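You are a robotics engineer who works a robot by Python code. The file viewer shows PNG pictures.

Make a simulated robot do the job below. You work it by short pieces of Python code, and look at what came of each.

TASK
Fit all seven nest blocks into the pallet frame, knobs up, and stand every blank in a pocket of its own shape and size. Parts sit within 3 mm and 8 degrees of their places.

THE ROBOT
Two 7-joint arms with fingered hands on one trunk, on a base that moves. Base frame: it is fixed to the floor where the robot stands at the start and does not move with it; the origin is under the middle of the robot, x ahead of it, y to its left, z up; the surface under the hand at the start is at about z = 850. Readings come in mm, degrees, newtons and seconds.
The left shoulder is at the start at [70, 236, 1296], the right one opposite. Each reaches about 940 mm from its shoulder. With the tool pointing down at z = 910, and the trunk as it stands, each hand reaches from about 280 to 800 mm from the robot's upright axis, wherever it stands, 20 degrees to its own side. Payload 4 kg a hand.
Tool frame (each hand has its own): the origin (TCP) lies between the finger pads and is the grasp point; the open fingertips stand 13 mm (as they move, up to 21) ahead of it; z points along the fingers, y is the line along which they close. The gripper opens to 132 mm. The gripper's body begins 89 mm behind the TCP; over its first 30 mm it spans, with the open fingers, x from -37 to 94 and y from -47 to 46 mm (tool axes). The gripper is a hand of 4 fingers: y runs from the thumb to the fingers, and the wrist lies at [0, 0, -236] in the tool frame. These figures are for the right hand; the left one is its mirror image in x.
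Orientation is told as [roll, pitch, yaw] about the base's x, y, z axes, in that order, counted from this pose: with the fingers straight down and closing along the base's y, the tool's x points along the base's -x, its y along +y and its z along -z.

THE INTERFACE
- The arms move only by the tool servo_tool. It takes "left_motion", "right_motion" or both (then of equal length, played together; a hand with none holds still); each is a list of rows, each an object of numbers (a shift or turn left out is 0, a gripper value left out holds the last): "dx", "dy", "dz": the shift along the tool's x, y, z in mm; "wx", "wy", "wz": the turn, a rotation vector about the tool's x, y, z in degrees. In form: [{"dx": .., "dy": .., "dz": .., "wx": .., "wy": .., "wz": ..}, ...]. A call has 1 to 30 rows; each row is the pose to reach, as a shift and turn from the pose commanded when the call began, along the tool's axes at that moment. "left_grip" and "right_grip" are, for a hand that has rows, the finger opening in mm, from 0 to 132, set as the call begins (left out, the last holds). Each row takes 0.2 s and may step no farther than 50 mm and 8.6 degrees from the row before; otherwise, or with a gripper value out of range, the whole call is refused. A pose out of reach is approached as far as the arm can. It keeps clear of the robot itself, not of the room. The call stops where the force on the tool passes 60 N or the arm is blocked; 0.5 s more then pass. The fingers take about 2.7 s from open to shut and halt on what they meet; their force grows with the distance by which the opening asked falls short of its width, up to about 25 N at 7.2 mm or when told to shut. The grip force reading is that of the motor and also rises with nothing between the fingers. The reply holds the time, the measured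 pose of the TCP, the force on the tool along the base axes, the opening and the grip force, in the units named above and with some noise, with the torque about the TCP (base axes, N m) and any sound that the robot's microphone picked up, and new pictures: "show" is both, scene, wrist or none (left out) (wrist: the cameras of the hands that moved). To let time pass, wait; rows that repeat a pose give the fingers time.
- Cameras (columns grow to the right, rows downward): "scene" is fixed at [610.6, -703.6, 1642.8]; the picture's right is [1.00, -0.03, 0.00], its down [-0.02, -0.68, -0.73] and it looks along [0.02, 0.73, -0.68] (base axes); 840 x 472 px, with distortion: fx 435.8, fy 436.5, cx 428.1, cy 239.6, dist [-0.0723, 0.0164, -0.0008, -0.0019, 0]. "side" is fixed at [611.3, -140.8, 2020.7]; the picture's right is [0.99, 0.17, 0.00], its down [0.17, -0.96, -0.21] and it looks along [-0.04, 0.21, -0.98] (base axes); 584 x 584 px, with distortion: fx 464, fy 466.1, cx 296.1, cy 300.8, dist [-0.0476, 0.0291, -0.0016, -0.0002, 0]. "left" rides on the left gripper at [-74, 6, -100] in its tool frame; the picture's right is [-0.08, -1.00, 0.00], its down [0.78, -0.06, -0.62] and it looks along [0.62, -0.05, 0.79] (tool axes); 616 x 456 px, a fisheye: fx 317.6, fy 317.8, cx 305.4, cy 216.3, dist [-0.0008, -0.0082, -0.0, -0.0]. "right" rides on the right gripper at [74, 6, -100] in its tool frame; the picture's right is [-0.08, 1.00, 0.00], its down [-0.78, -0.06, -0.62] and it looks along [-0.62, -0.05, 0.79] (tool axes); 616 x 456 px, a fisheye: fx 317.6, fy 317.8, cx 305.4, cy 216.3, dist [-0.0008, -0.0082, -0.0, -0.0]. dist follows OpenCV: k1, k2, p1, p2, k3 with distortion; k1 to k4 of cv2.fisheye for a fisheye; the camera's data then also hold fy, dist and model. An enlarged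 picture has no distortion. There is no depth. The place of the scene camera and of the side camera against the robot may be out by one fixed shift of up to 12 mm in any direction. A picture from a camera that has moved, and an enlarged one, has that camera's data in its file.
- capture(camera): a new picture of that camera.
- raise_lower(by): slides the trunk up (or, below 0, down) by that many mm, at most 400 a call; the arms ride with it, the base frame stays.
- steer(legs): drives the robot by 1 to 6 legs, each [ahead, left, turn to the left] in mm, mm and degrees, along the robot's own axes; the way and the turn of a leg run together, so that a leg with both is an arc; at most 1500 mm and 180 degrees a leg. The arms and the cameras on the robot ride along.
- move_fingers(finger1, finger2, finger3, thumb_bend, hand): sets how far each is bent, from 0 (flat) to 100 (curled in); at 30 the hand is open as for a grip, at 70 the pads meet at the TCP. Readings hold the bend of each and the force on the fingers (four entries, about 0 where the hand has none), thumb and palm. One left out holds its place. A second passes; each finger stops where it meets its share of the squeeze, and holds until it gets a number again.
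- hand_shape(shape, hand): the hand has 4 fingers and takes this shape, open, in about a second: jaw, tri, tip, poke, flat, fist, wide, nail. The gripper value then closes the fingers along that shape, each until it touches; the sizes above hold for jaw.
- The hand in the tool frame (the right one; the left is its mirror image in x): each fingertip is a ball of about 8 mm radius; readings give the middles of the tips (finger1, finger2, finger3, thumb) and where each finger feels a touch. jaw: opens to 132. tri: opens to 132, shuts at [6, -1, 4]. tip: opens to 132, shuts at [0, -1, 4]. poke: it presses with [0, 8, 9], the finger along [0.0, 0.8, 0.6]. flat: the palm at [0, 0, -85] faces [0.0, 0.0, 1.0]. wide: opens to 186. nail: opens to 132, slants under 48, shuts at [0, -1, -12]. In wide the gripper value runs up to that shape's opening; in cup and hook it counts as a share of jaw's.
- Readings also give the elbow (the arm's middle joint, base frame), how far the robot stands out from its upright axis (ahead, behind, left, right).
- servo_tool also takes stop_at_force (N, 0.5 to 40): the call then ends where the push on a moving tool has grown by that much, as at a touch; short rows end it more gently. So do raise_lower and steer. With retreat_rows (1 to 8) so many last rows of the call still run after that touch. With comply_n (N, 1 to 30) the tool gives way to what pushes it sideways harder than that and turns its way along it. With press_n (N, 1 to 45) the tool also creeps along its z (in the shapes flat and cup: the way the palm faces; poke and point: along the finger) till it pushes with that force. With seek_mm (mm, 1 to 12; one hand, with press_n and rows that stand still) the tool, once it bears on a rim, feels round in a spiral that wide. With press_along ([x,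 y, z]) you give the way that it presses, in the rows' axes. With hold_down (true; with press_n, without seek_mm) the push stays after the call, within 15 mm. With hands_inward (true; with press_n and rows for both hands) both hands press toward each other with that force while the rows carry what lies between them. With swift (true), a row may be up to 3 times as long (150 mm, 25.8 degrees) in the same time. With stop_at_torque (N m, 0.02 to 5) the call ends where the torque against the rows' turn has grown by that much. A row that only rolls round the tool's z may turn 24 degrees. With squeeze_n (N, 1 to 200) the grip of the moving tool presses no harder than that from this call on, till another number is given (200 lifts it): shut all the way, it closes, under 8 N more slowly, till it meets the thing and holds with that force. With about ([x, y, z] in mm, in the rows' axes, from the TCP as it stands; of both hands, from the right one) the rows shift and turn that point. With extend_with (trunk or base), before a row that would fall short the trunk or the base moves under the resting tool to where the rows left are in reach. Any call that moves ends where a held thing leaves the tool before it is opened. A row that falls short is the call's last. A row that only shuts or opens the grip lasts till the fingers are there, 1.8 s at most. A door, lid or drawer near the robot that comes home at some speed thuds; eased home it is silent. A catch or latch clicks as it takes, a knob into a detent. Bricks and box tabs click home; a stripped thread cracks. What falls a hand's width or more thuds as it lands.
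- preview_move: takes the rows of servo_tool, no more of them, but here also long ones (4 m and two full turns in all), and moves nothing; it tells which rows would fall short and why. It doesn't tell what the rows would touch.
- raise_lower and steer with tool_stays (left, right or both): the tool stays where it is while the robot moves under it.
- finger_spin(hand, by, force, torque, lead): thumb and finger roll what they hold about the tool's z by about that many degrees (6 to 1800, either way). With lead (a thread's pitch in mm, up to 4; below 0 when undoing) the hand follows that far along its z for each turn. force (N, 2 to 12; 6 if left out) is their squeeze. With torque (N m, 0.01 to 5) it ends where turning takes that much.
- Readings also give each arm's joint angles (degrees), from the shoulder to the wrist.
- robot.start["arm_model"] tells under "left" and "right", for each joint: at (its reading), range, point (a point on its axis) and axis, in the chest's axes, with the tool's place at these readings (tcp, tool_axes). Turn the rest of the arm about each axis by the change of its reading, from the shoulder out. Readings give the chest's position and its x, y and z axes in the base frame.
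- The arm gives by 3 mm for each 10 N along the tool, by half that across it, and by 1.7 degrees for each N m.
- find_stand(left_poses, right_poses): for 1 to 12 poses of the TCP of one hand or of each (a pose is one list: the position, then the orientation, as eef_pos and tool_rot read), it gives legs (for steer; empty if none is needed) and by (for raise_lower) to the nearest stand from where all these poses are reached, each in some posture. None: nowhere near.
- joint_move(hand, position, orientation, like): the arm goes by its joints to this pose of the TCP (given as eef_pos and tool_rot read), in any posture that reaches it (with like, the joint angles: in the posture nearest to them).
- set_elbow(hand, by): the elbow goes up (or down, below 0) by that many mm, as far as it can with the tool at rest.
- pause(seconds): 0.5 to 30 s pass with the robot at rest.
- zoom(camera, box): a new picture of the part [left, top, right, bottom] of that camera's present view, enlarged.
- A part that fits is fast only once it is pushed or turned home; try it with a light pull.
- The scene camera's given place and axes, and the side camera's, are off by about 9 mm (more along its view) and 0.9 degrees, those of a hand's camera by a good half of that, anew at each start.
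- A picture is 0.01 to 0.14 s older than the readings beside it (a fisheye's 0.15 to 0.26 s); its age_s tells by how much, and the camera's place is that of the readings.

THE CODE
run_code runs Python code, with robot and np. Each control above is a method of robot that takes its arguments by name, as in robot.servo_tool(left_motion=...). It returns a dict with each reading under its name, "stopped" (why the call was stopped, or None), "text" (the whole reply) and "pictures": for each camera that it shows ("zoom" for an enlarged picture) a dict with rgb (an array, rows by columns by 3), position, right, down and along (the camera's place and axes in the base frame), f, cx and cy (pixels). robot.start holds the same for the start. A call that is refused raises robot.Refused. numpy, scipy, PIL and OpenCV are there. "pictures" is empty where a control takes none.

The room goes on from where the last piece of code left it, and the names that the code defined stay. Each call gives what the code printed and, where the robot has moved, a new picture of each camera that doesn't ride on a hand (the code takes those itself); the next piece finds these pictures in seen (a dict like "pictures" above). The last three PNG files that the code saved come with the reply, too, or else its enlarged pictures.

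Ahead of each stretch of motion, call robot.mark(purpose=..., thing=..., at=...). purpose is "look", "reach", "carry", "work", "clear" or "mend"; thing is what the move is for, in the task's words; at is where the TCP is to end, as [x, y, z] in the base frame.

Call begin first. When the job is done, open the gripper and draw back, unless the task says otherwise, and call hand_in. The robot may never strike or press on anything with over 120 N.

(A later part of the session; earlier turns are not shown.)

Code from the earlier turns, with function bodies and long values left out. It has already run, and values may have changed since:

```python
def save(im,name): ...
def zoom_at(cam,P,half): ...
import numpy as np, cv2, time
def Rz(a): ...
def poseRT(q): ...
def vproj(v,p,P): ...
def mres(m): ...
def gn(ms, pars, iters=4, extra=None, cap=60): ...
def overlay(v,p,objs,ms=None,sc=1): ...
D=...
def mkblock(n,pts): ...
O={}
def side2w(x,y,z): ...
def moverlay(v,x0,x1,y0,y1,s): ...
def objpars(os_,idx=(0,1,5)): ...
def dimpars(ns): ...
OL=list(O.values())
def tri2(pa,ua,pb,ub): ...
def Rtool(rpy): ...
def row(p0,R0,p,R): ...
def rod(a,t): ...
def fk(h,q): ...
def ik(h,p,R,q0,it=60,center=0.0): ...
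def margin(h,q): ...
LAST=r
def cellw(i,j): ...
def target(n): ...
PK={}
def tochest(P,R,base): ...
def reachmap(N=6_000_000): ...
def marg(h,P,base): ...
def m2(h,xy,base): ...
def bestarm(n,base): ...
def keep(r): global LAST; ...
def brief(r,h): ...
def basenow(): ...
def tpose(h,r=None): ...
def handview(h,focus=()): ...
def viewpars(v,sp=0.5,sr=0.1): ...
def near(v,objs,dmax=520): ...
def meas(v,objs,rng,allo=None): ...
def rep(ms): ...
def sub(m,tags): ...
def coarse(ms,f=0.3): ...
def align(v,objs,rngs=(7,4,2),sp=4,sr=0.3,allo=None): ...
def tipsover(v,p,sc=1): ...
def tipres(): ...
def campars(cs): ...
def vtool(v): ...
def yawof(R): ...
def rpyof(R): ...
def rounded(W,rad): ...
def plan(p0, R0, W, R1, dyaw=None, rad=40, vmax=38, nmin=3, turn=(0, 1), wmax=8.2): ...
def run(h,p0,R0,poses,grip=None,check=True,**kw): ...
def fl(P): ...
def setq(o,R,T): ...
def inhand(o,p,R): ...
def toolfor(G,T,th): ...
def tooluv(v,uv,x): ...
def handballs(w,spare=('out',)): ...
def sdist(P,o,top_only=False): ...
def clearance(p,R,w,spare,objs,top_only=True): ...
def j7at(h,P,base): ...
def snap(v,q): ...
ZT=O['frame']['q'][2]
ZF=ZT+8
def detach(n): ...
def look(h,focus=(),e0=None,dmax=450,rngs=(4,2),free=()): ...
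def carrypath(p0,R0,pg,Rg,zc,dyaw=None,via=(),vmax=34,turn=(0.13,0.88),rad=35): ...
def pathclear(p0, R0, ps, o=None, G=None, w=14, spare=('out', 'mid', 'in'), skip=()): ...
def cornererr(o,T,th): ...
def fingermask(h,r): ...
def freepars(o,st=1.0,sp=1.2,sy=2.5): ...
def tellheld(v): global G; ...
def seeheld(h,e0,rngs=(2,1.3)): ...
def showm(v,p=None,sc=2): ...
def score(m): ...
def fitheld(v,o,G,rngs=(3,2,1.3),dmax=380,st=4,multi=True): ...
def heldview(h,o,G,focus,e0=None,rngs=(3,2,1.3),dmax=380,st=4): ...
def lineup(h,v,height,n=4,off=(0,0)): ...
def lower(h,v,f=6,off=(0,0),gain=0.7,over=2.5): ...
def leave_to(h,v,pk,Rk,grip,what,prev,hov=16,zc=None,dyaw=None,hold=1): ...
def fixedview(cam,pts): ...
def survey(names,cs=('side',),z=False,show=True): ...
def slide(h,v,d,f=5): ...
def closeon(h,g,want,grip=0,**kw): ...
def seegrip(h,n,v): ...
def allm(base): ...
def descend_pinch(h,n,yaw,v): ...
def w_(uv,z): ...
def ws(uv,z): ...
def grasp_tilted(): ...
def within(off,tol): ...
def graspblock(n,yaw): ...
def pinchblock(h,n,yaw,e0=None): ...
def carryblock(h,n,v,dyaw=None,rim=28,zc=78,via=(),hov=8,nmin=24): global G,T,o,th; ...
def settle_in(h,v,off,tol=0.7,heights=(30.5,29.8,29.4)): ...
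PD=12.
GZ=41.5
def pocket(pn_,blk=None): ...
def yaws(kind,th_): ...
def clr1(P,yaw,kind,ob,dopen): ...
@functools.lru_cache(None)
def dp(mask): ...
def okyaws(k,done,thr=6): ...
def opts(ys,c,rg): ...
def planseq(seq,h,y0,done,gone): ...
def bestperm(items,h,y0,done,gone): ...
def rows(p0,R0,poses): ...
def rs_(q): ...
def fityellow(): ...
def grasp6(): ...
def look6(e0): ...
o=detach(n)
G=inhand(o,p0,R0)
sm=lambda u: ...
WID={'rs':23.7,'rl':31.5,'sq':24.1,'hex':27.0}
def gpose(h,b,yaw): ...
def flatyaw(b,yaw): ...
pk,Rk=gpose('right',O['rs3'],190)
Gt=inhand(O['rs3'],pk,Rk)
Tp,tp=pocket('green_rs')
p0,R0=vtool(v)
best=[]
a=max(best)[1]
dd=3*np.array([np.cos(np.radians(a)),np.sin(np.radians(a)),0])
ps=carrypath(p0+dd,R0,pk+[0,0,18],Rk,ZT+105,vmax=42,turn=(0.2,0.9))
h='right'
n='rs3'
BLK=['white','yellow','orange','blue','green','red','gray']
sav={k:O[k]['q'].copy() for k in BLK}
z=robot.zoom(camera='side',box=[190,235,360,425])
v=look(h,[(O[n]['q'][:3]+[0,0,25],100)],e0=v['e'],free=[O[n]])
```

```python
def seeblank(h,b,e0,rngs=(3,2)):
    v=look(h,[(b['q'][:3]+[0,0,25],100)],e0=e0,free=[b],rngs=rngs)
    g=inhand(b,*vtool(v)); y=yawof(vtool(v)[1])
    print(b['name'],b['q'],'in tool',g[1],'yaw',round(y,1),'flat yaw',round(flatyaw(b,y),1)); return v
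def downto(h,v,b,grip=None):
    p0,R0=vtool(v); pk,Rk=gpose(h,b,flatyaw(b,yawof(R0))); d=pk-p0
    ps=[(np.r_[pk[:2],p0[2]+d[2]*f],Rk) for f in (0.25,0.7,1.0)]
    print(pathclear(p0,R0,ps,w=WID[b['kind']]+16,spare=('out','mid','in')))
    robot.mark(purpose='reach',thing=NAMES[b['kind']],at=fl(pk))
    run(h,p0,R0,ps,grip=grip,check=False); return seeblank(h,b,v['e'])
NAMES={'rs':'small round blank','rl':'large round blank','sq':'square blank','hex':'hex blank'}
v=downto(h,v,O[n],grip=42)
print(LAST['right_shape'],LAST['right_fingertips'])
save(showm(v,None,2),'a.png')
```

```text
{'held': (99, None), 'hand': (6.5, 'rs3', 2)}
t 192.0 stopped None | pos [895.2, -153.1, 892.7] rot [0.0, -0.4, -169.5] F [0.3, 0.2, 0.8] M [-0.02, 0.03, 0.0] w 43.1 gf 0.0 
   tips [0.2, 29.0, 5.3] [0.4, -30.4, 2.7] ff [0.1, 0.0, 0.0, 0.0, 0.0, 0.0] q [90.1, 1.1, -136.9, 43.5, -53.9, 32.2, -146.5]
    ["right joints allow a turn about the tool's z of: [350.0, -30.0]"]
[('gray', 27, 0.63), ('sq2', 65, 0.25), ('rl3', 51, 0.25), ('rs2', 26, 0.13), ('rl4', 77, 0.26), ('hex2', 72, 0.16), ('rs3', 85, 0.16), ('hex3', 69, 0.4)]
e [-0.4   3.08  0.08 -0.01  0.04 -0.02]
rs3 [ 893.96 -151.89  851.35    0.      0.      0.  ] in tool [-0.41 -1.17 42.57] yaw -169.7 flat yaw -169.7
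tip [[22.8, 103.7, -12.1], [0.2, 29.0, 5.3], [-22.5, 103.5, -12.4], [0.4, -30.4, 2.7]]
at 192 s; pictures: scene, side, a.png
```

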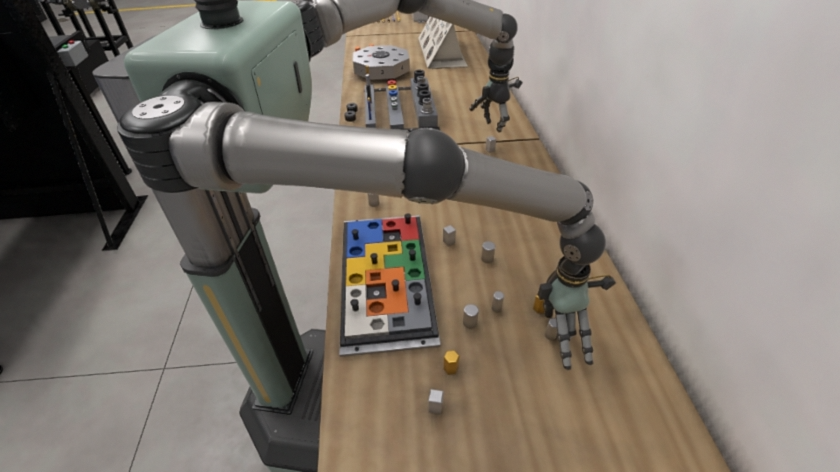

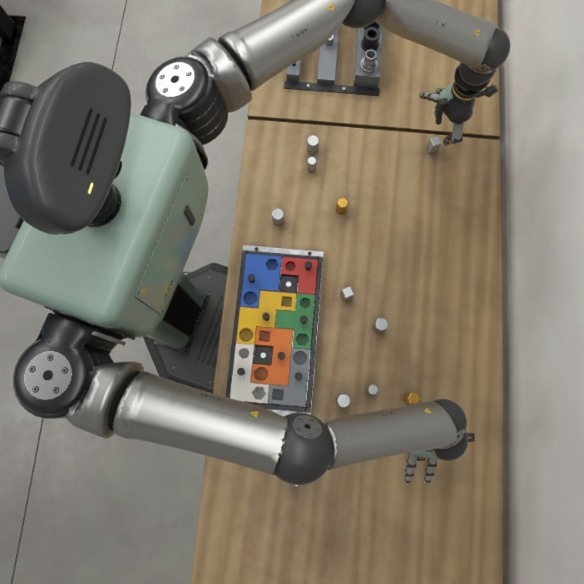

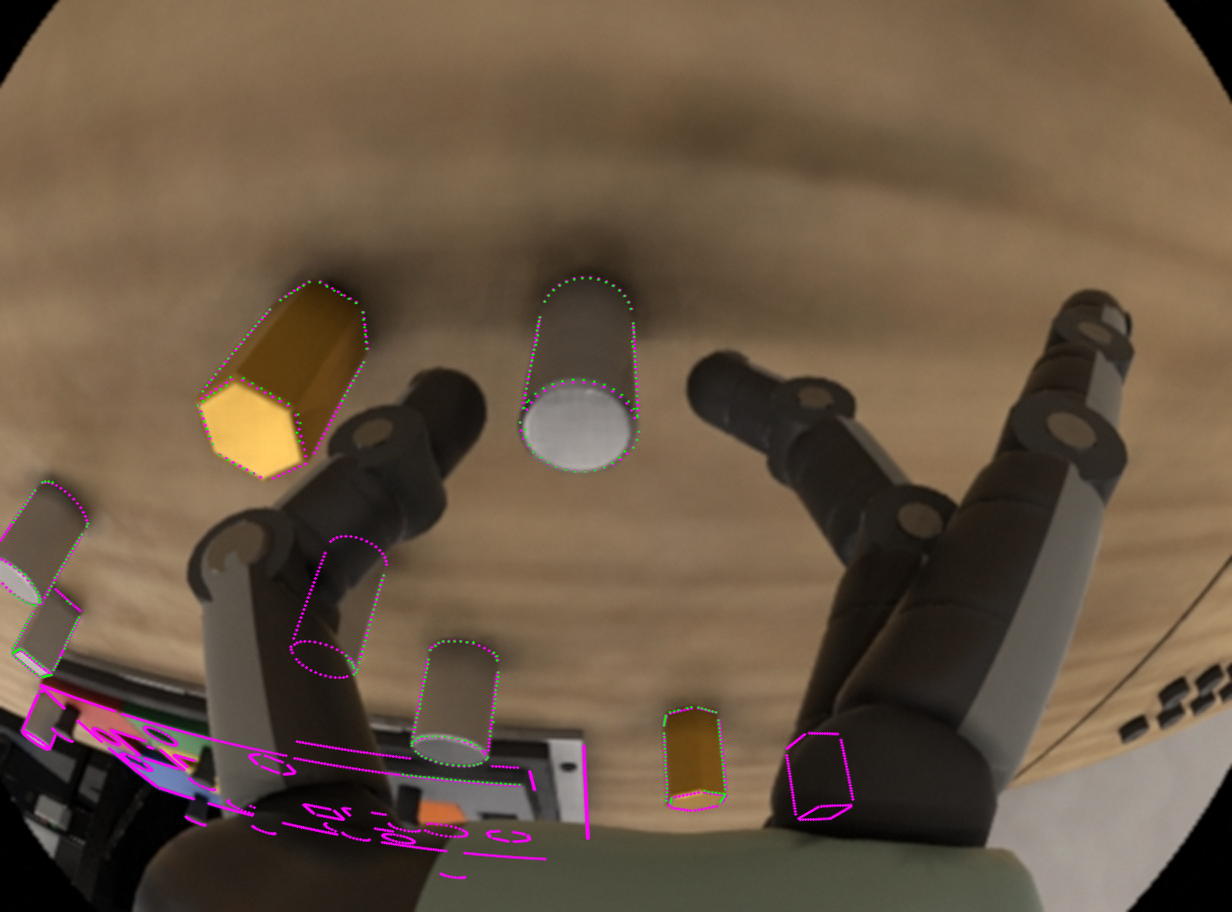

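```python
def tilt(R): return np.round(np.degrees([np.arctan2(R[0,2],R[2,2]),np.arctan2(R[1,2],R[2,2])]),2)
def seeheldb(h,e0,extra=(),rngs=(2,1.3)):
    global G
    v=heldview(h,o,G,[(tpose(h)[0]+[0,0,-22],100)]+list(extra),e0=e0,rngs=rngs)
    p,R=vtool(v); G2=inhand(o,p,R)
    ax=lambda g: g[0][:,2]
    print('blank',o['q'],'height',round(o['q'][2]-ZT,1),'in tool',G2[1],'axis',np.degrees(ax(G2)[:2]),'| moved',G2[1]-G[1],np.degrees(ax(G2)-ax(G))[:2])
    G=G2; return v
def pinchblank(h,v,b):
    global o,G
    o=b; G=inhand(b,*vtool(v))
    robot.mark(purpose='reach',thing=NAMES[b['kind']],at=fl(vtool(v)[0]))
    r=keep(robot.servo_tool(**{h+'_motion':[dict(dz=0)],h+'_grip':0})); brief(r,h); print(r[h+'_touch'])
    return seeheldb(h,v['e'])
v=pinchblank(h,v,O[n])
save(showm(v,None,2),'a.png')
```

```text
t 193.9 stopped None | pos [894.7, -153.1, 892.2] rot [0.0, -0.4, -169.5] F [-0.8, 0.5, 0.0] M [-0.01, -0.02, -0.01] w 21.1 gf 25.2 
   tips [-0.2, 16.4, 4.1] [-0.2, -19.6, 1.9] ff [0.1, 21.5, 0.1, 0.0, 21.5, 0.0] q [90.2, 1.2, -136.8, 43.8, -53.9, 32.0, -146.5]
    ["right joints allow a turn about the tool's z of: [350.0, -30.0]"]
[None, [-0.2, 11.4, 4.3], None, [0.2, -11.7, 2.8]]
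scores [82, 81, 98, 79, 77]
[('rl3', 48, 0.21), ('rl4', 77, 0.24), ('hex2', 89, 0.13), ('hex3', 63, 0.34), ('rs3', 56, 0.1)]
e [-0.59  3.01 -0.04  0.    0.03  0.01] sd [0.26 0.34 0.37 0.09 0.08 0.06 0.81 0.35 1.3  0.68 1.58]
blank [ 893.69 -151.94  851.66    1.06    1.01   -0.04] height 0.3 in tool [-0.02 -1.12 41.62] axis [0.38 1.26] | moved [ 0.39  0.05 -0.94] [0.81 1.22]
at 194 s; pictures: scene, side, a.png
```

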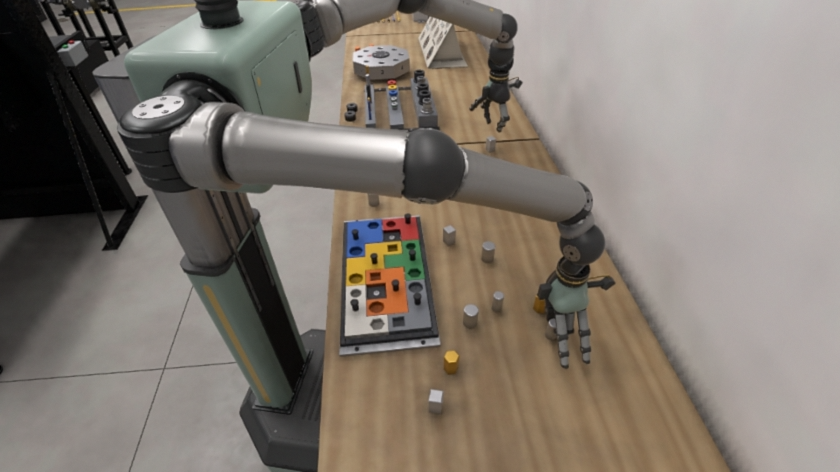

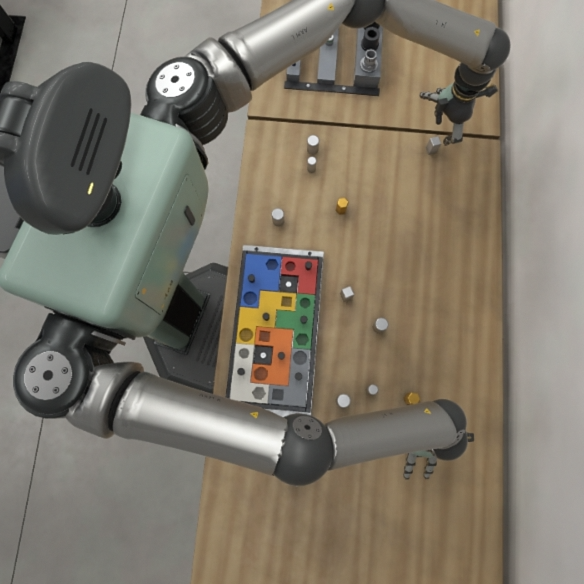

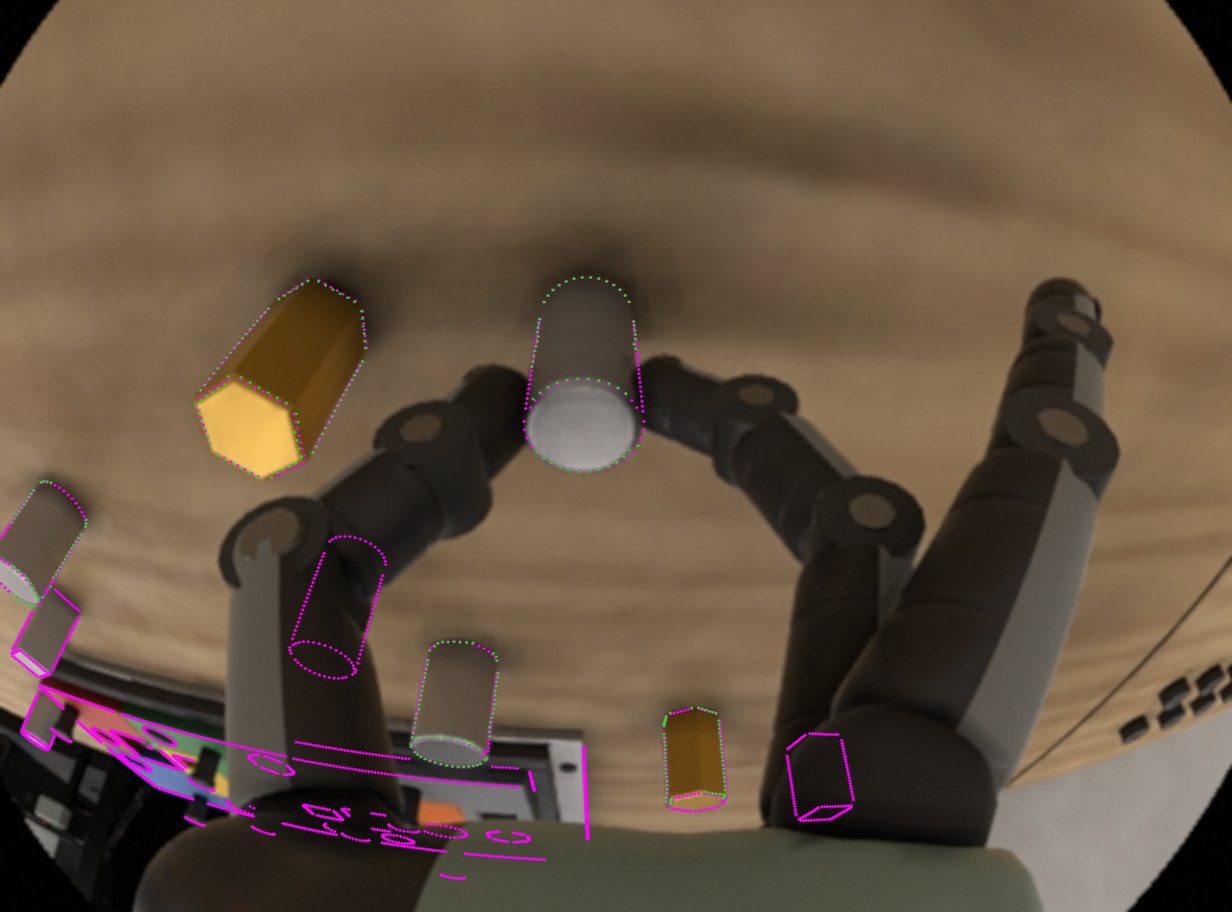

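```python
def placeyaw(b,G,pn_,yaw):
    Tp,tp=pocket(pn_)
    if b['kind'] in('rs','rl'): return yaw
    per=90 if b['kind']=='sq' else 60
    R0=Rtool([0,0,0]); Rb=R0@G[0]; thb=np.degrees(np.arctan2(Rb[1,0],Rb[0,0]))  # blank angle at tool yaw 0
    a0=tp-thb; return a0+per*round((yaw-a0)/per)
def carryblank(h,v,pn_,yaw,dyaw=None,zc=None,hov=7,via=(),wmax=6.0,go=True,vmax=36):
    p0,R0=vtool(v); Tp,tp=pocket(pn_); y=placeyaw(o,G,pn_,yaw); Rg=Rtool([0,0,y])
    pg=Tp+[0,0,PD+hov]-Rg@G[1]; zc=zc or ZT+122
    ps=plan(p0,R0,[np.r_[p0[:2],zc]]+[np.r_[a[:2],zc] for a in via]+[np.r_[pg[:2],zc],pg],Rg,dyaw=dyaw,rad=25,vmax=vmax,turn=(0.13,0.88),wmax=wmax)
    c=pathclear(p0,R0,ps,o,G,w=WID[o['kind']],spare=('in','mid'),skip=(o['name'],)); c2=pathclear(ps[1][0],ps[1][1],ps[2:-3],o,G,w=WID[o['kind']],spare=('in','mid'),skip=(o['name'],))
    print(len(ps),'rows, yaw',round(y,1),c,c2)
    if not go: return ps
    assert c['held'][0]>3 and c['hand'][0]>3
    robot.mark(purpose='carry',thing=NAMES[o['kind']],at=fl(pg-[0,0,PD+hov]))
    run(h,p0,R0,ps); return seeheldb(h,v['e'],extra=[])
ps=carryblank(h,v,'green_rs',225,go=False)
for p,R in ps: print(p,np.round(rpyof(R),1))
save(np.zeros((8,8,3),np.uint8),'z.png')
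```

```text
19 rows, yaw 225 {'held': (6.7, 'green', 19), 'hand': (20.3, 'hex2', 1)} {'held': (26.8, 'green', 14), 'hand': (33.3, 'hex2', 1)}
[ 894.21 -152.95  897.02] [   0.    -0.4 -169.7]
[ 894.21 -152.95  908.22] [   0.    -0.4 -169.7]
[ 894.21 -152.95  926.9 ] [   0.    -0.4 -169.4]
[ 894.01 -152.78  953.04] [   0.    -0.4 -167.8]
[ 877.3  -138.05  973.23] [   0.    -0.4 -165. ]
[ 850.67 -114.6   973.35] [   0.    -0.3 -162.3]
[824.03 -91.15 973.35] [   0.    -0.3 -159.5]
[797.4  -67.69 973.35] [   0.    -0.3 -156.7]
[770.77 -44.24 973.35] [   0.    -0.2 -154. ]
[744.14 -20.78 973.35] [   0.    -0.2 -151.2]
[717.51   2.67 973.35] [   0.    -0.2 -148.4]
[690.88  26.13 973.35] [   0.    -0.1 -145.7]
[664.25  49.58 973.35] [   0.    -0.1 -142.9]
[637.61  73.04 973.35] [   0.    -0.1 -140.2]
[612.56  95.1  973.3 ] [   0.    -0.  -137.4]
[596.46 109.28 961.27] [   0.    -0.  -135.4]
[594.67 110.86 942.92] [  -0.    0. -135.]
[594.67 110.86 931.71] [  -0.    0. -135.]
[594.67 110.86 927.98] [  -0.    0. -135.]
at 194 s; pictures: z.png
```

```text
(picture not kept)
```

```python
def tellb(pn_):
    Tp,tp=pocket(pn_); d=o['q'][:3]-Tp; R=poseRT(o['q'])[0]; per={'sq':90,'hex':60}.get(o['kind'])
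    dth=((o['q'][5]-tp+per/2)%per-per/2) if per else 0
    print('to pocket: dx dy',d[:2],'above floor',round(d[2],1),'lean',tilt(R),'turn',round(dth,1)); return d,dth
pn='green_rs'
v=carryblank(h,v,pn,225); tellb(pn)
save(showm(v,None,2),'a.png')
z=zoom_at('scene',o['q'][:3]+[0,0,15],35); print(type(z))
```

```text
19 rows, yaw 225 {'held': (6.7, 'green', 19), 'hand': (20.3, 'hex2', 1)} {'held': (26.8, 'green', 14), 'hand': (33.3, 'hex2', 1)}
t 198.6 stopped None | pos [597.7, 110.5, 929.0] rot [0.0, 0.1, -135.0] F [-0.2, 0.0, -1.4] M [0.0, 0.0, -0.01] w 21.1 gf 25.5 
   tips [-0.2, 16.4, 4.1] [-0.2, -19.6, 1.9] ff [0.1, 21.3, 0.0, 0.0, 21.4, 0.0] q [99.7, -8.4, -117.9, 107.8, -59.1, 0.3, -120.2]
    ["right joints allow a turn about the tool's z of: [300.0, -60.0]"]
scores [135, 134, 134, 125, 129]
[('white', 88, 0.14), ('yellow', 98, 0.16), ('orange', 87, 0.14), ('blue', 110, 0.19), ('green', 50, 0.11), ('red', 171, 0.07), ('frame', 82, 0.07), ('sq2', 19, 0.24), ('rl4', 40, 0.41), ('rs3', 52, 0.03)]
e [-1.36  2.97  0.37  0.08  0.02 -0.04] sd [0.16 0.21 0.19 0.04 0.05 0.04 0.57 0.44 1.18 1.13 1.39]
blank [594.88 111.   887.96   1.52   0.48  34.53] height 36.6 in tool [ 0.63 -1.22 40.99] axis [-0.5   1.43] | moved [ 0.65 -0.11 -0.63] [-0.88  0.17]
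to pocket: dx dy [ 1.02 -0.64] above floor 20.6 lean [ 0.48 -1.52] turn 0
<class 'dict'>
at 199 s; pictures: scene, side, a.png
```

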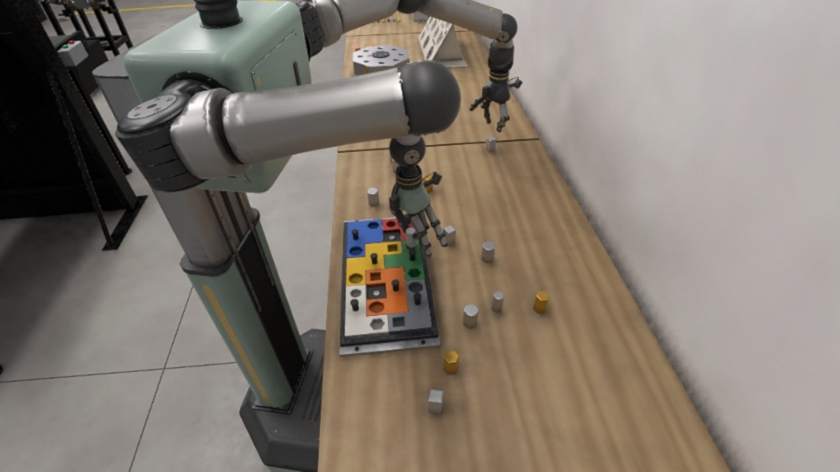

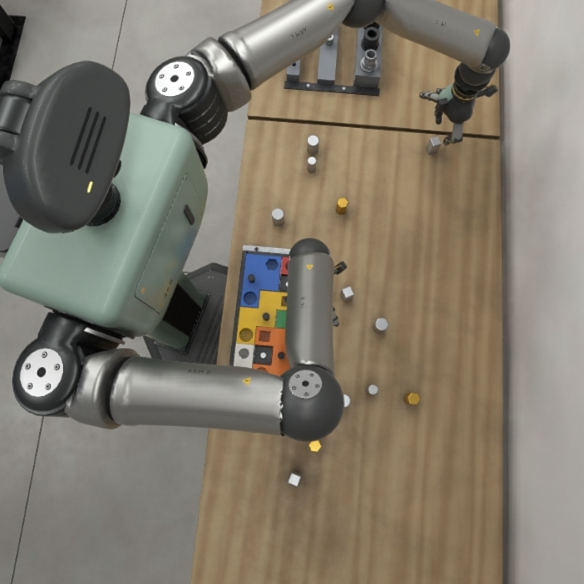

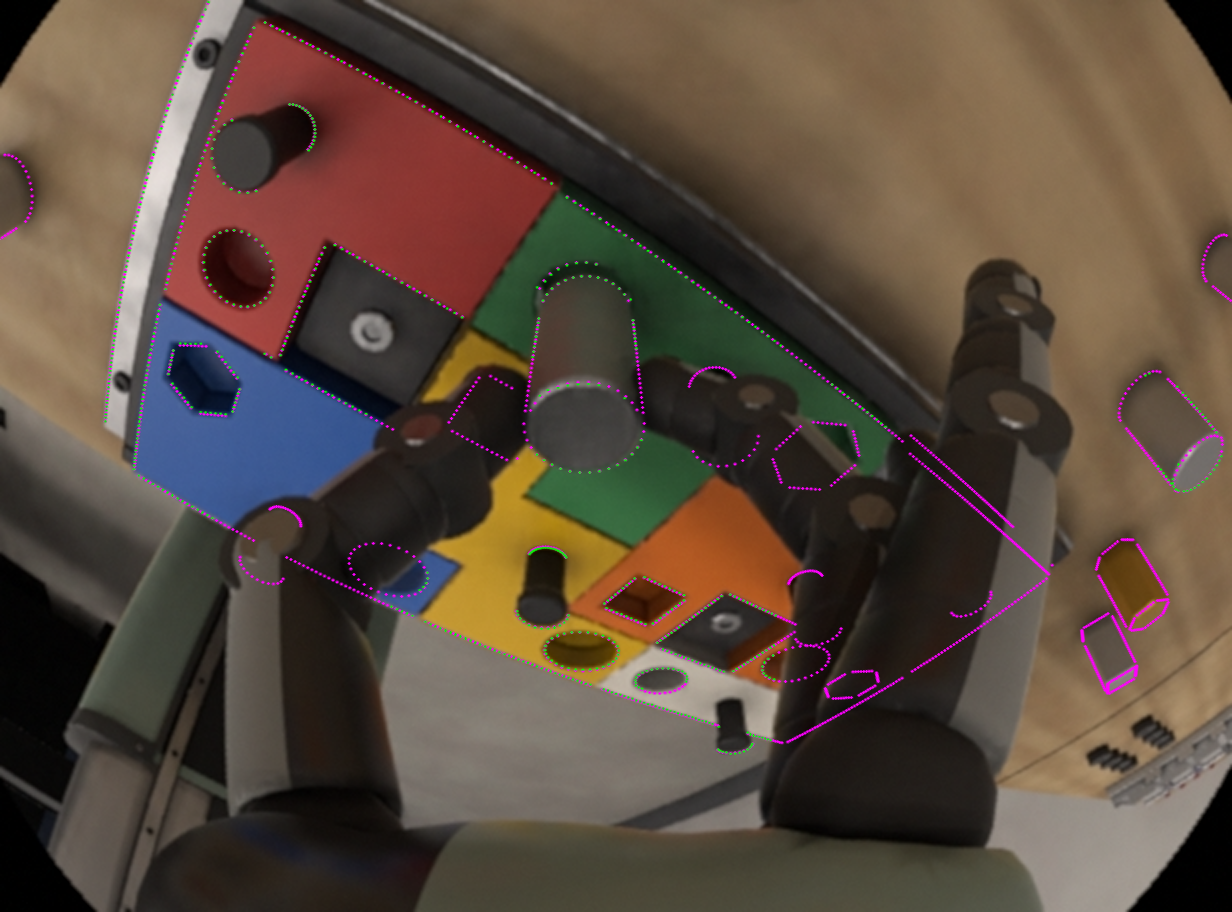

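```python
def fuse(h,v):
    "slide the held-blank estimate along the view ray to the in-hand depth known from the pick"
    global G
    c=np.array([74. if h=='right' else -74.,6,-100]); t=G[1]; k=(GZ0-c[2])/(t[2]-c[2]); k=1+(k-1)*0.8
    G=(G[0],c+(t-c)*k); p,R=vtool(v); o['q'][:3]=p+R@G[1]
def insert(h,v,pn_,f=6,over=1.5,gain=0.9):
    fuse(h,v); d,dth=tellb(pn_); p0,R0=vtool(v)
    Rg=Rz(-dth)@R0; xy=p0[:2]-d[:2]*gain; n_=max(3,int(np.ceil((d[2]+over)/4.8)))
    zs=np.linspace(p0[2],p0[2]-d[2]-over,n_+1)[1:]
    ps=[(np.r_[xy,p0[2]-1.5],Rg)]+[(np.r_[xy,z],Rg) for z in zs]
    robot.mark(purpose='carry',thing=NAMES[o['kind']],at=fl(np.r_[xy,p0[2]-d[2]]))
    run(h,p0,R0,ps,check=False,stop_at_force=f); v=seeheldb(h,v['e']); fuse(h,v); tellb(pn_); return v
GZ0=41.9
v=insert(h,v,pn)
save(showm(v,None,2),'a.png')
```

```text
to pocket: dx dy [ 0.73 -0.88] above floor 19.9 lean [ 0.48 -1.52] turn 0
t 200.6 stopped stopped in row 6 (right hand): the force on the tool changed by as much as was asked; the commanded pose now lies on the row's line, as far along as the tool got | pos [596.4, 110.6, 908.9] rot [0.0, 0.1, -134.9] F [-0.9, -0.6, -0.3] M [-0.02, -0.01, -0.01] w 21.2 gf 25.0 
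   tips [-0.2, 16.4, 4.1] [0.8, -17.7, 2.0] ff [0.1, 22.1, 0.1, 0.0, 22.5, 0.0] q [97.5, -9.3, -119.8, 106.1, -58.0, -1.3, -121.1]
    ["right joints allow a turn about the tool's z of: [300.0, -60.0]", "stopped in row 6 (right hand): the force on the tool changed by as much as was asked; the commanded pose now lies on the row's line, as far along as the tool got"]
scores [70, 73, 68, 70, 76]
[('white', 80, 0.16), ('yellow', 91, 0.19), ('orange', 72, 0.25), ('blue', 111, 0.15), ('green', 27, 0.34), ('red', 164, 0.09), ('frame', 81, 0.13), ('sq2', 29, 0.14), ('rl4', 39, 0.54), ('rs3', 30, 0.1)]
e [-1.44  3.5   0.77  0.05 -0.02 -0.03] sd [0.15 0.2  0.19 0.04 0.05 0.04 1.14 0.86 1.36 1.65 2.06]
blank [594.4  111.5  868.54   0.19   2.5   34.52] height 17.2 in tool [-0.74 -1.35 40.6 ] axis [1.78 1.95] | moved [-0.99 -0.09 -1.11] [2.27 0.52]
to pocket: dx dy [ 0.11 -0.49] above floor 0.2 lean [ 2.5  -0.19] turn 0
at 201 s; pictures: scene, side, a.png
```

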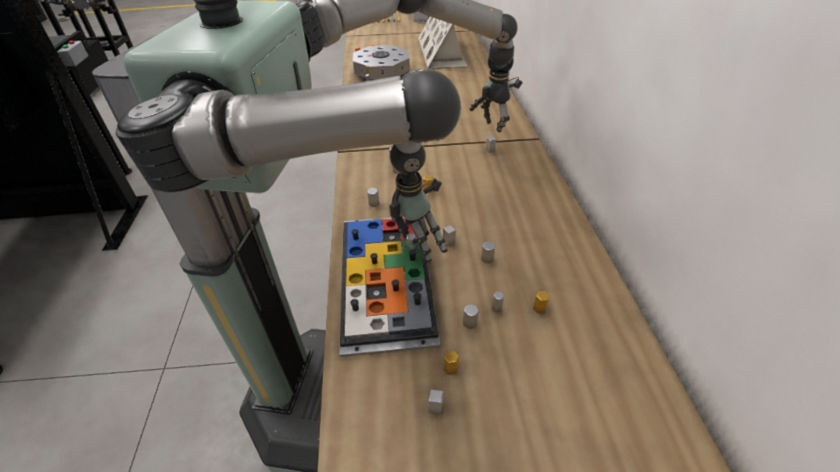

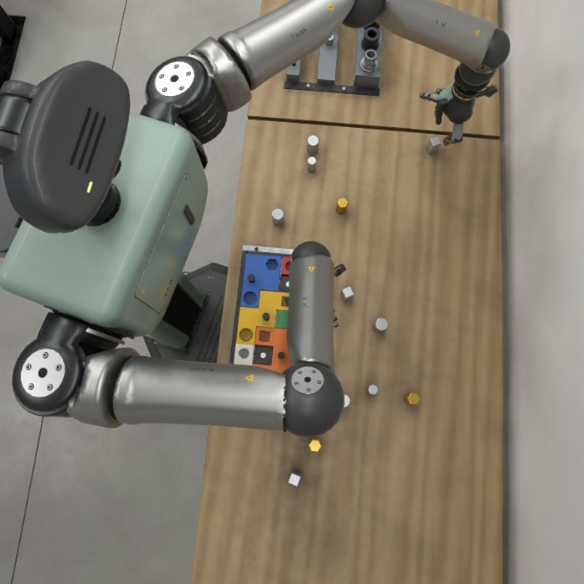

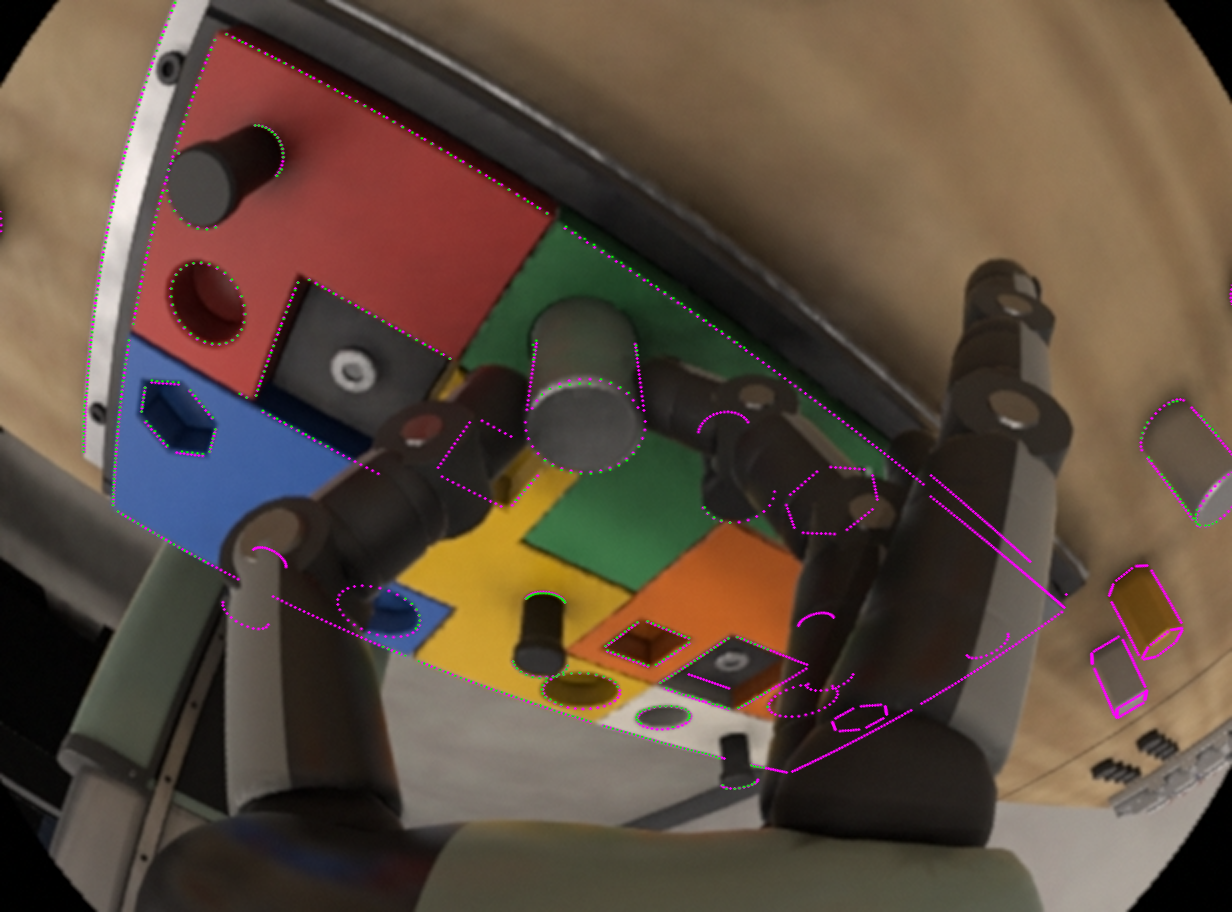

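```python
PLACED={}
def setplaced(b,pn_):
    Tp,tp=pocket(pn_); per={'sq':90,'hex':60}.get(b['kind']); th_=tp+per*round((b['q'][5]-tp)/per) if per else 0
    b['q'][:]=np.r_[Tp,0,0,th_]; PLACED[b['name']]=pn_
def nextblank(h,v,name,yaw,dyaw=None,hov=17,zc=None,hold=2,grip=None,via=(),go=True):
    b=O[name]; pk,Rk=gpose(h,b,flatyaw(b,yaw)); p0,R0=vtool(v); zc=zc or ZT+108; grip=grip or WID[b['kind']]+18
    ps=[(p0,R0)]*hold+carrypath(p0,R0,pk+[0,0,hov],Rk,zc,dyaw=dyaw,via=via,vmax=42,turn=(0.17,0.9),rad=30)
    c=pathclear(p0,R0,ps[hold:],w=grip,spare=('out',)); c0=clearance(p0,R0,grip,('in','mid','out'),OL); print(len(ps),'rows',c,c0)
    if not go: return ps
    assert c['hand'][0]>3 and c0[0]>3
    robot.mark(purpose='reach',thing=NAMES[b['kind']],at=fl(pk))
    run(h,p0,R0,ps,grip=grip); return seeblank(h,b,v['e'],rngs=(4,2))
setplaced(o,pn)
n='rl3'; v=nextblank(h,v,n,225)
save(showm(v,None,2),'a.png')
```

```text
11 rows {'held': (99, None), 'hand': (9.7, 'rl3', 9)} (11.0, 'rs3')
t 204.2 stopped None | pos [790.1, 82.9, 911.2] rot [-0.1, 0.1, -134.9] F [-0.3, 0.5, -0.8] M [0.0, 0.03, 0.01] w 49.4 gf 0.1 
   tips [-0.2, 32.9, 4.8] [0.1, -33.6, 4.3] ff [0.0, 0.0, 0.0, 0.0, 0.0, 0.0] q [96.5, -12.3, -127.4, 68.1, -55.0, 19.3, -149.7]
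    ["right joints allow a turn about the tool's z of: [340.0, -40.0]"]
[('yellow', 8, 0.49), ('orange', 86, 0.22), ('blue', 98, 0.36), ('green', 67, 0.49), ('red', 105, 0.4), ('gray', 95, 0.37), ('frame', 72, 0.06), ('sq2', 84, 0.15), ('rl3', 82, 0.16), ('hex2', 21, 0.1)]
e [-1.02  3.08  1.05 -0.07  0.07 -0.05]
rl3 [787.71  85.8  851.35   0.     0.     0.  ] in tool [ 0.19 -3.4  60.31] yaw -135.0 flat yaw -135.0
at 204 s; pictures: scene, side, a.png
```

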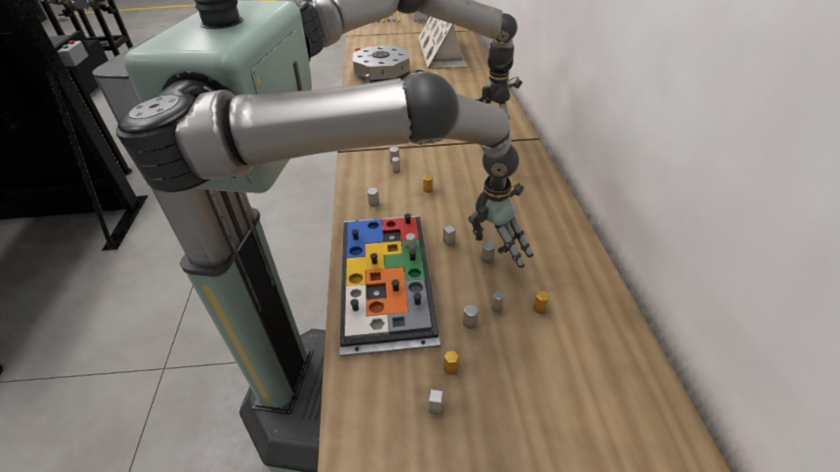

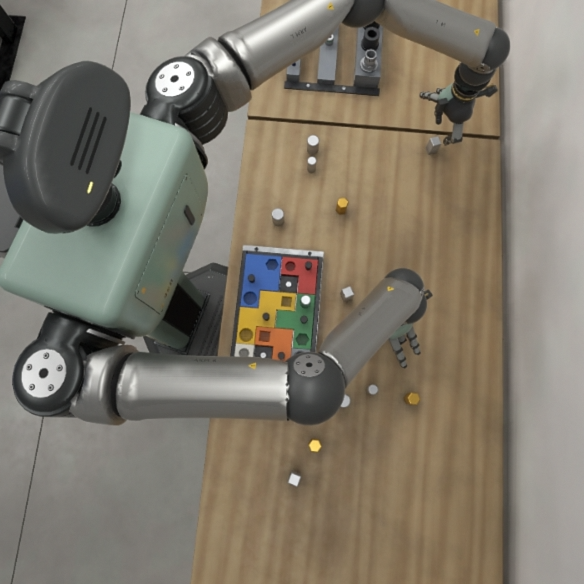

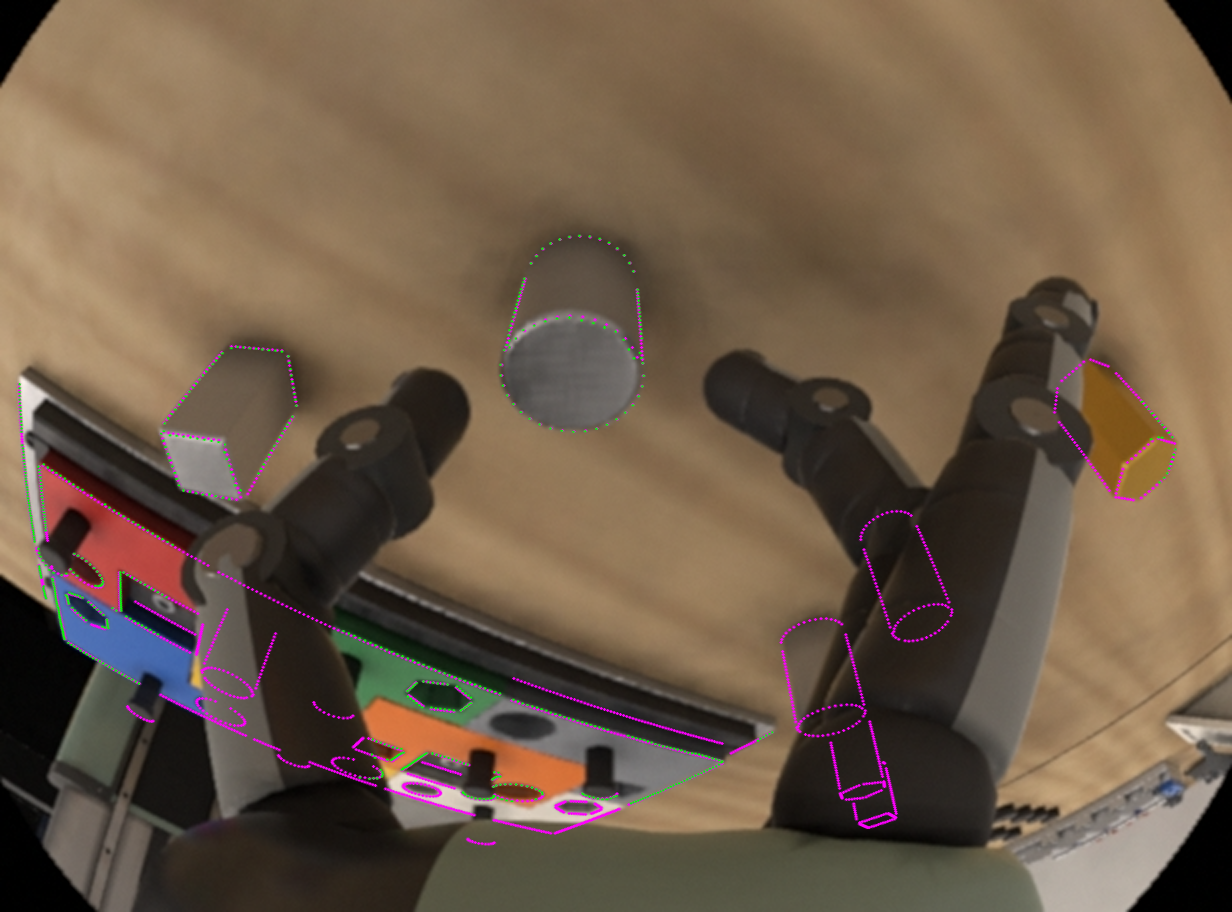

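```python
def takeblank(h,v,b,tolx=1.3,toly=1.8):
    global GZ0
    v=downto(h,v,b); g=inhand(b,*vtool(v))[1]; y=yawof(vtool(v)[1]); gx=-0.5 if h=='left' else 0
    if abs(g[0]-gx)>tolx or abs(g[1]+1.3)>toly or g[2]>43.8 or abs(flatyaw(b,y)-y)>3:
        print('NOT CENTRED'); return v,False
    v=pinchblank(h,v,b); GZ0=G[1][2]+(b['q'][2]-ZT); fuse(h,v)
    ff=LAST[h+'_finger forces']; ok=min(ff[1],ff[4])>18.5; print('GZ0',round(GZ0,1),'ok',ok); return v,ok
v,ok=takeblank(h,v,O[n])
save(showm(v,None,2),'a.png')
```

```text
{'held': (99, None), 'hand': (6.5, 'rl3', 2)}
t 205.3 stopped None | pos [788.6, 87.7, 891.0] rot [0.0, 0.1, -134.9] F [0.9, -0.2, -0.3] M [-0.01, -0.01, 0.03] w 49.4 gf 0.1 
   tips [-0.2, 32.9, 4.8] [0.1, -33.6, 4.3] ff [0.0, 0.0, 0.0, 0.1, 0.1, 0.1] q [94.1, -13.5, -128.6, 66.0, -53.9, 18.6, -149.9]
    ["right joints allow a turn about the tool's z of: [340.0, -30.0]"]
[('orange', 48, 0.28), ('blue', 94, 0.34), ('green', 62, 0.5), ('red', 104, 0.28), ('gray', 58, 0.58), ('frame', 39, 0.07), ('sq2', 57, 0.11), ('rl3', 84, 0.23), ('hex2', 42, 0.11)]
e [-1.6   3.81 -0.5  -0.04  0.08 -0.01]
rl3 [787.6   85.61 851.35   0.     0.     0.  ] in tool [-1.68  1.32 40.66] yaw -135.1 flat yaw -135.1
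NOT CENTRED
at 205 s; pictures: scene, side, a.png
```

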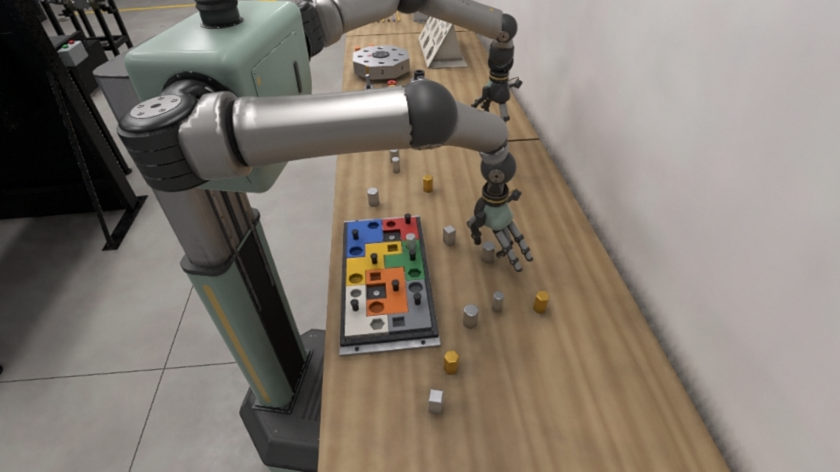

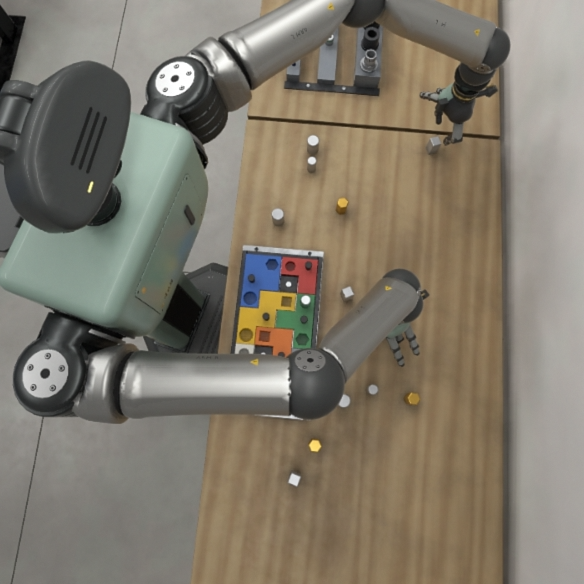

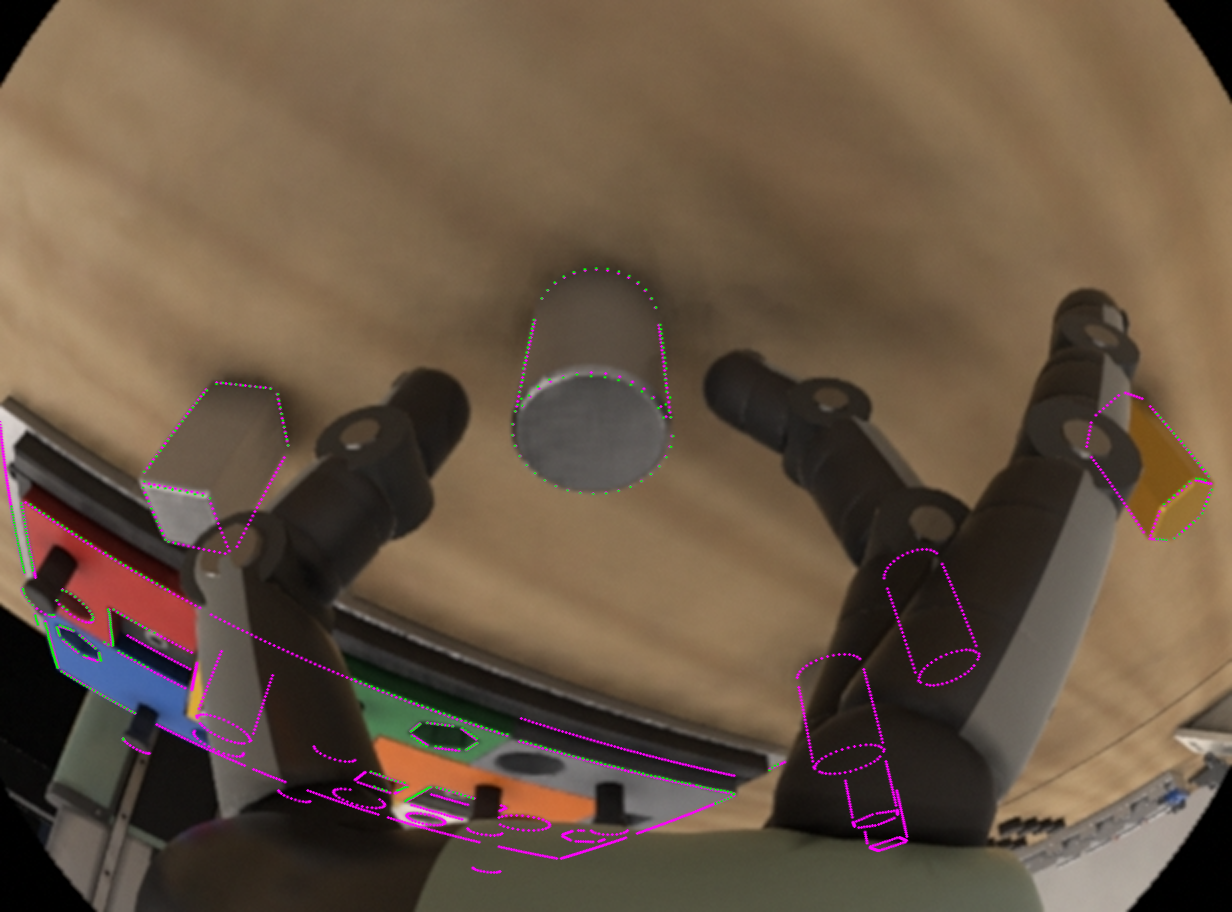

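```python
def centre(h,v,b,gain=0.8):
    p0,R0=vtool(v); pk,Rk=gpose(h,b,flatyaw(b,yawof(R0))); d=(pk-p0)*gain; d[2]=min(0,d[2]) if abs(d[2])<2 else d[2]
    robot.mark(purpose='reach',thing=NAMES[b['kind']],at=fl(p0+d))
    run(h,p0,R0,[(p0+d,Rk)],check=False); return seeblank(h,b,v['e'])
def centred(h,v,b,tolx=1.3,toly=1.8):
    g=inhand(b,*vtool(v))[1]; y=yawof(vtool(v)[1]); gx=-0.5 if h=='left' else 0
    return not(abs(g[0]-gx)>tolx or abs(g[1]+1.3)>toly or g[2]>43.8 or abs(flatyaw(b,y)-y)>3)
def closeon(h,v,b):
    global GZ0
    v=pinchblank(h,v,b); GZ0=G[1][2]+(b['q'][2]-ZT); fuse(h,v)
    ff=LAST[h+'_finger forces']; ok=min(ff[1],ff[4])>18.5; print('GZ0',round(GZ0,1),'ok',ok); return v,ok
v=centre(h,v,O[n]); ok=False
if centred(h,v,O[n]): v,ok=closeon(h,v,O[n])
save(showm(v,None,2),'a.png')
```

```text
t 205.8 stopped None | pos [789.3, 84.0, 891.0] rot [0.0, 0.1, -135.0] F [0.3, 0.1, 0.9] M [0.01, 0.01, 0.0] w 49.4 gf 0.1 
   tips [-0.2, 32.9, 4.8] [0.1, -33.6, 4.3] ff [0.0, 0.0, 0.0, 0.0, 0.0, 0.0] q [94.2, -13.1, -128.6, 66.5, -53.8, 18.3, -149.9]
    ["right joints allow a turn about the tool's z of: [340.0, -30.0]"]
[('orange', 46, 0.17), ('blue', 100, 0.39), ('green', 60, 0.5), ('red', 115, 0.27), ('gray', 58, 0.61), ('frame', 31, 0.17), ('sq2', 66, 0.15), ('rl3', 84, 0.18), ('hex2', 32, 0.19)]
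e [-0.73  4.64 -0.32 -0.09 -0.01 -0.13]
rl3 [787.57  85.86 851.35   0.     0.     0.  ] in tool [-0.29 -0.44 39.44] yaw -135.0 flat yaw -135.0
t 207.5 stopped None | pos [788.3, 85.2, 889.1] rot [0.0, 0.1, -134.9] F [0.6, -0.1, -0.3] M [-0.02, 0.01, 0.0] w 25.8 gf 24.6 
   tips [0.1, 19.3, 4.3] [0.7, -22.0, 3.1] ff [0.1, 23.2, 0.1, 0.1, 23.0, 0.0] q [94.2, -13.1, -128.7, 66.5, -53.8, 18.3, -149.9]
    ["right joints allow a turn about the tool's z of: [340.0, -30.0]"]
[None, [-0.2, 16.5, 5.1], None, [-0.2, -15.6, 2.9]]
scores [129, 125, 131, 120, 133]
[('orange', 38, 0.26), ('green', 53, 0.47), ('red', 108, 0.25), ('gray', 55, 0.51), ('frame', 23, 0.18), ('sq2', 69, 0.12), ('hex2', 58, 0.1), ('rl3', 57, 0.07)]
e [-1.33  1.99  0.15 -0.05  0.07 -0.06] sd [0.35 0.33 0.27 0.06 0.06 0.06 0.6  0.43 0.89 1.05 1.29]
blank [788.59  85.86 853.13  -0.75   1.27   0.01] height 1.8 in tool [ 0.62 -0.32 37.68] axis [1.58 0.47] | moved [ 0.91  0.11 -1.76] [1.4 0.4]
GZ0 39.5 ok True
at 208 s; pictures: scene, side, a.png
```

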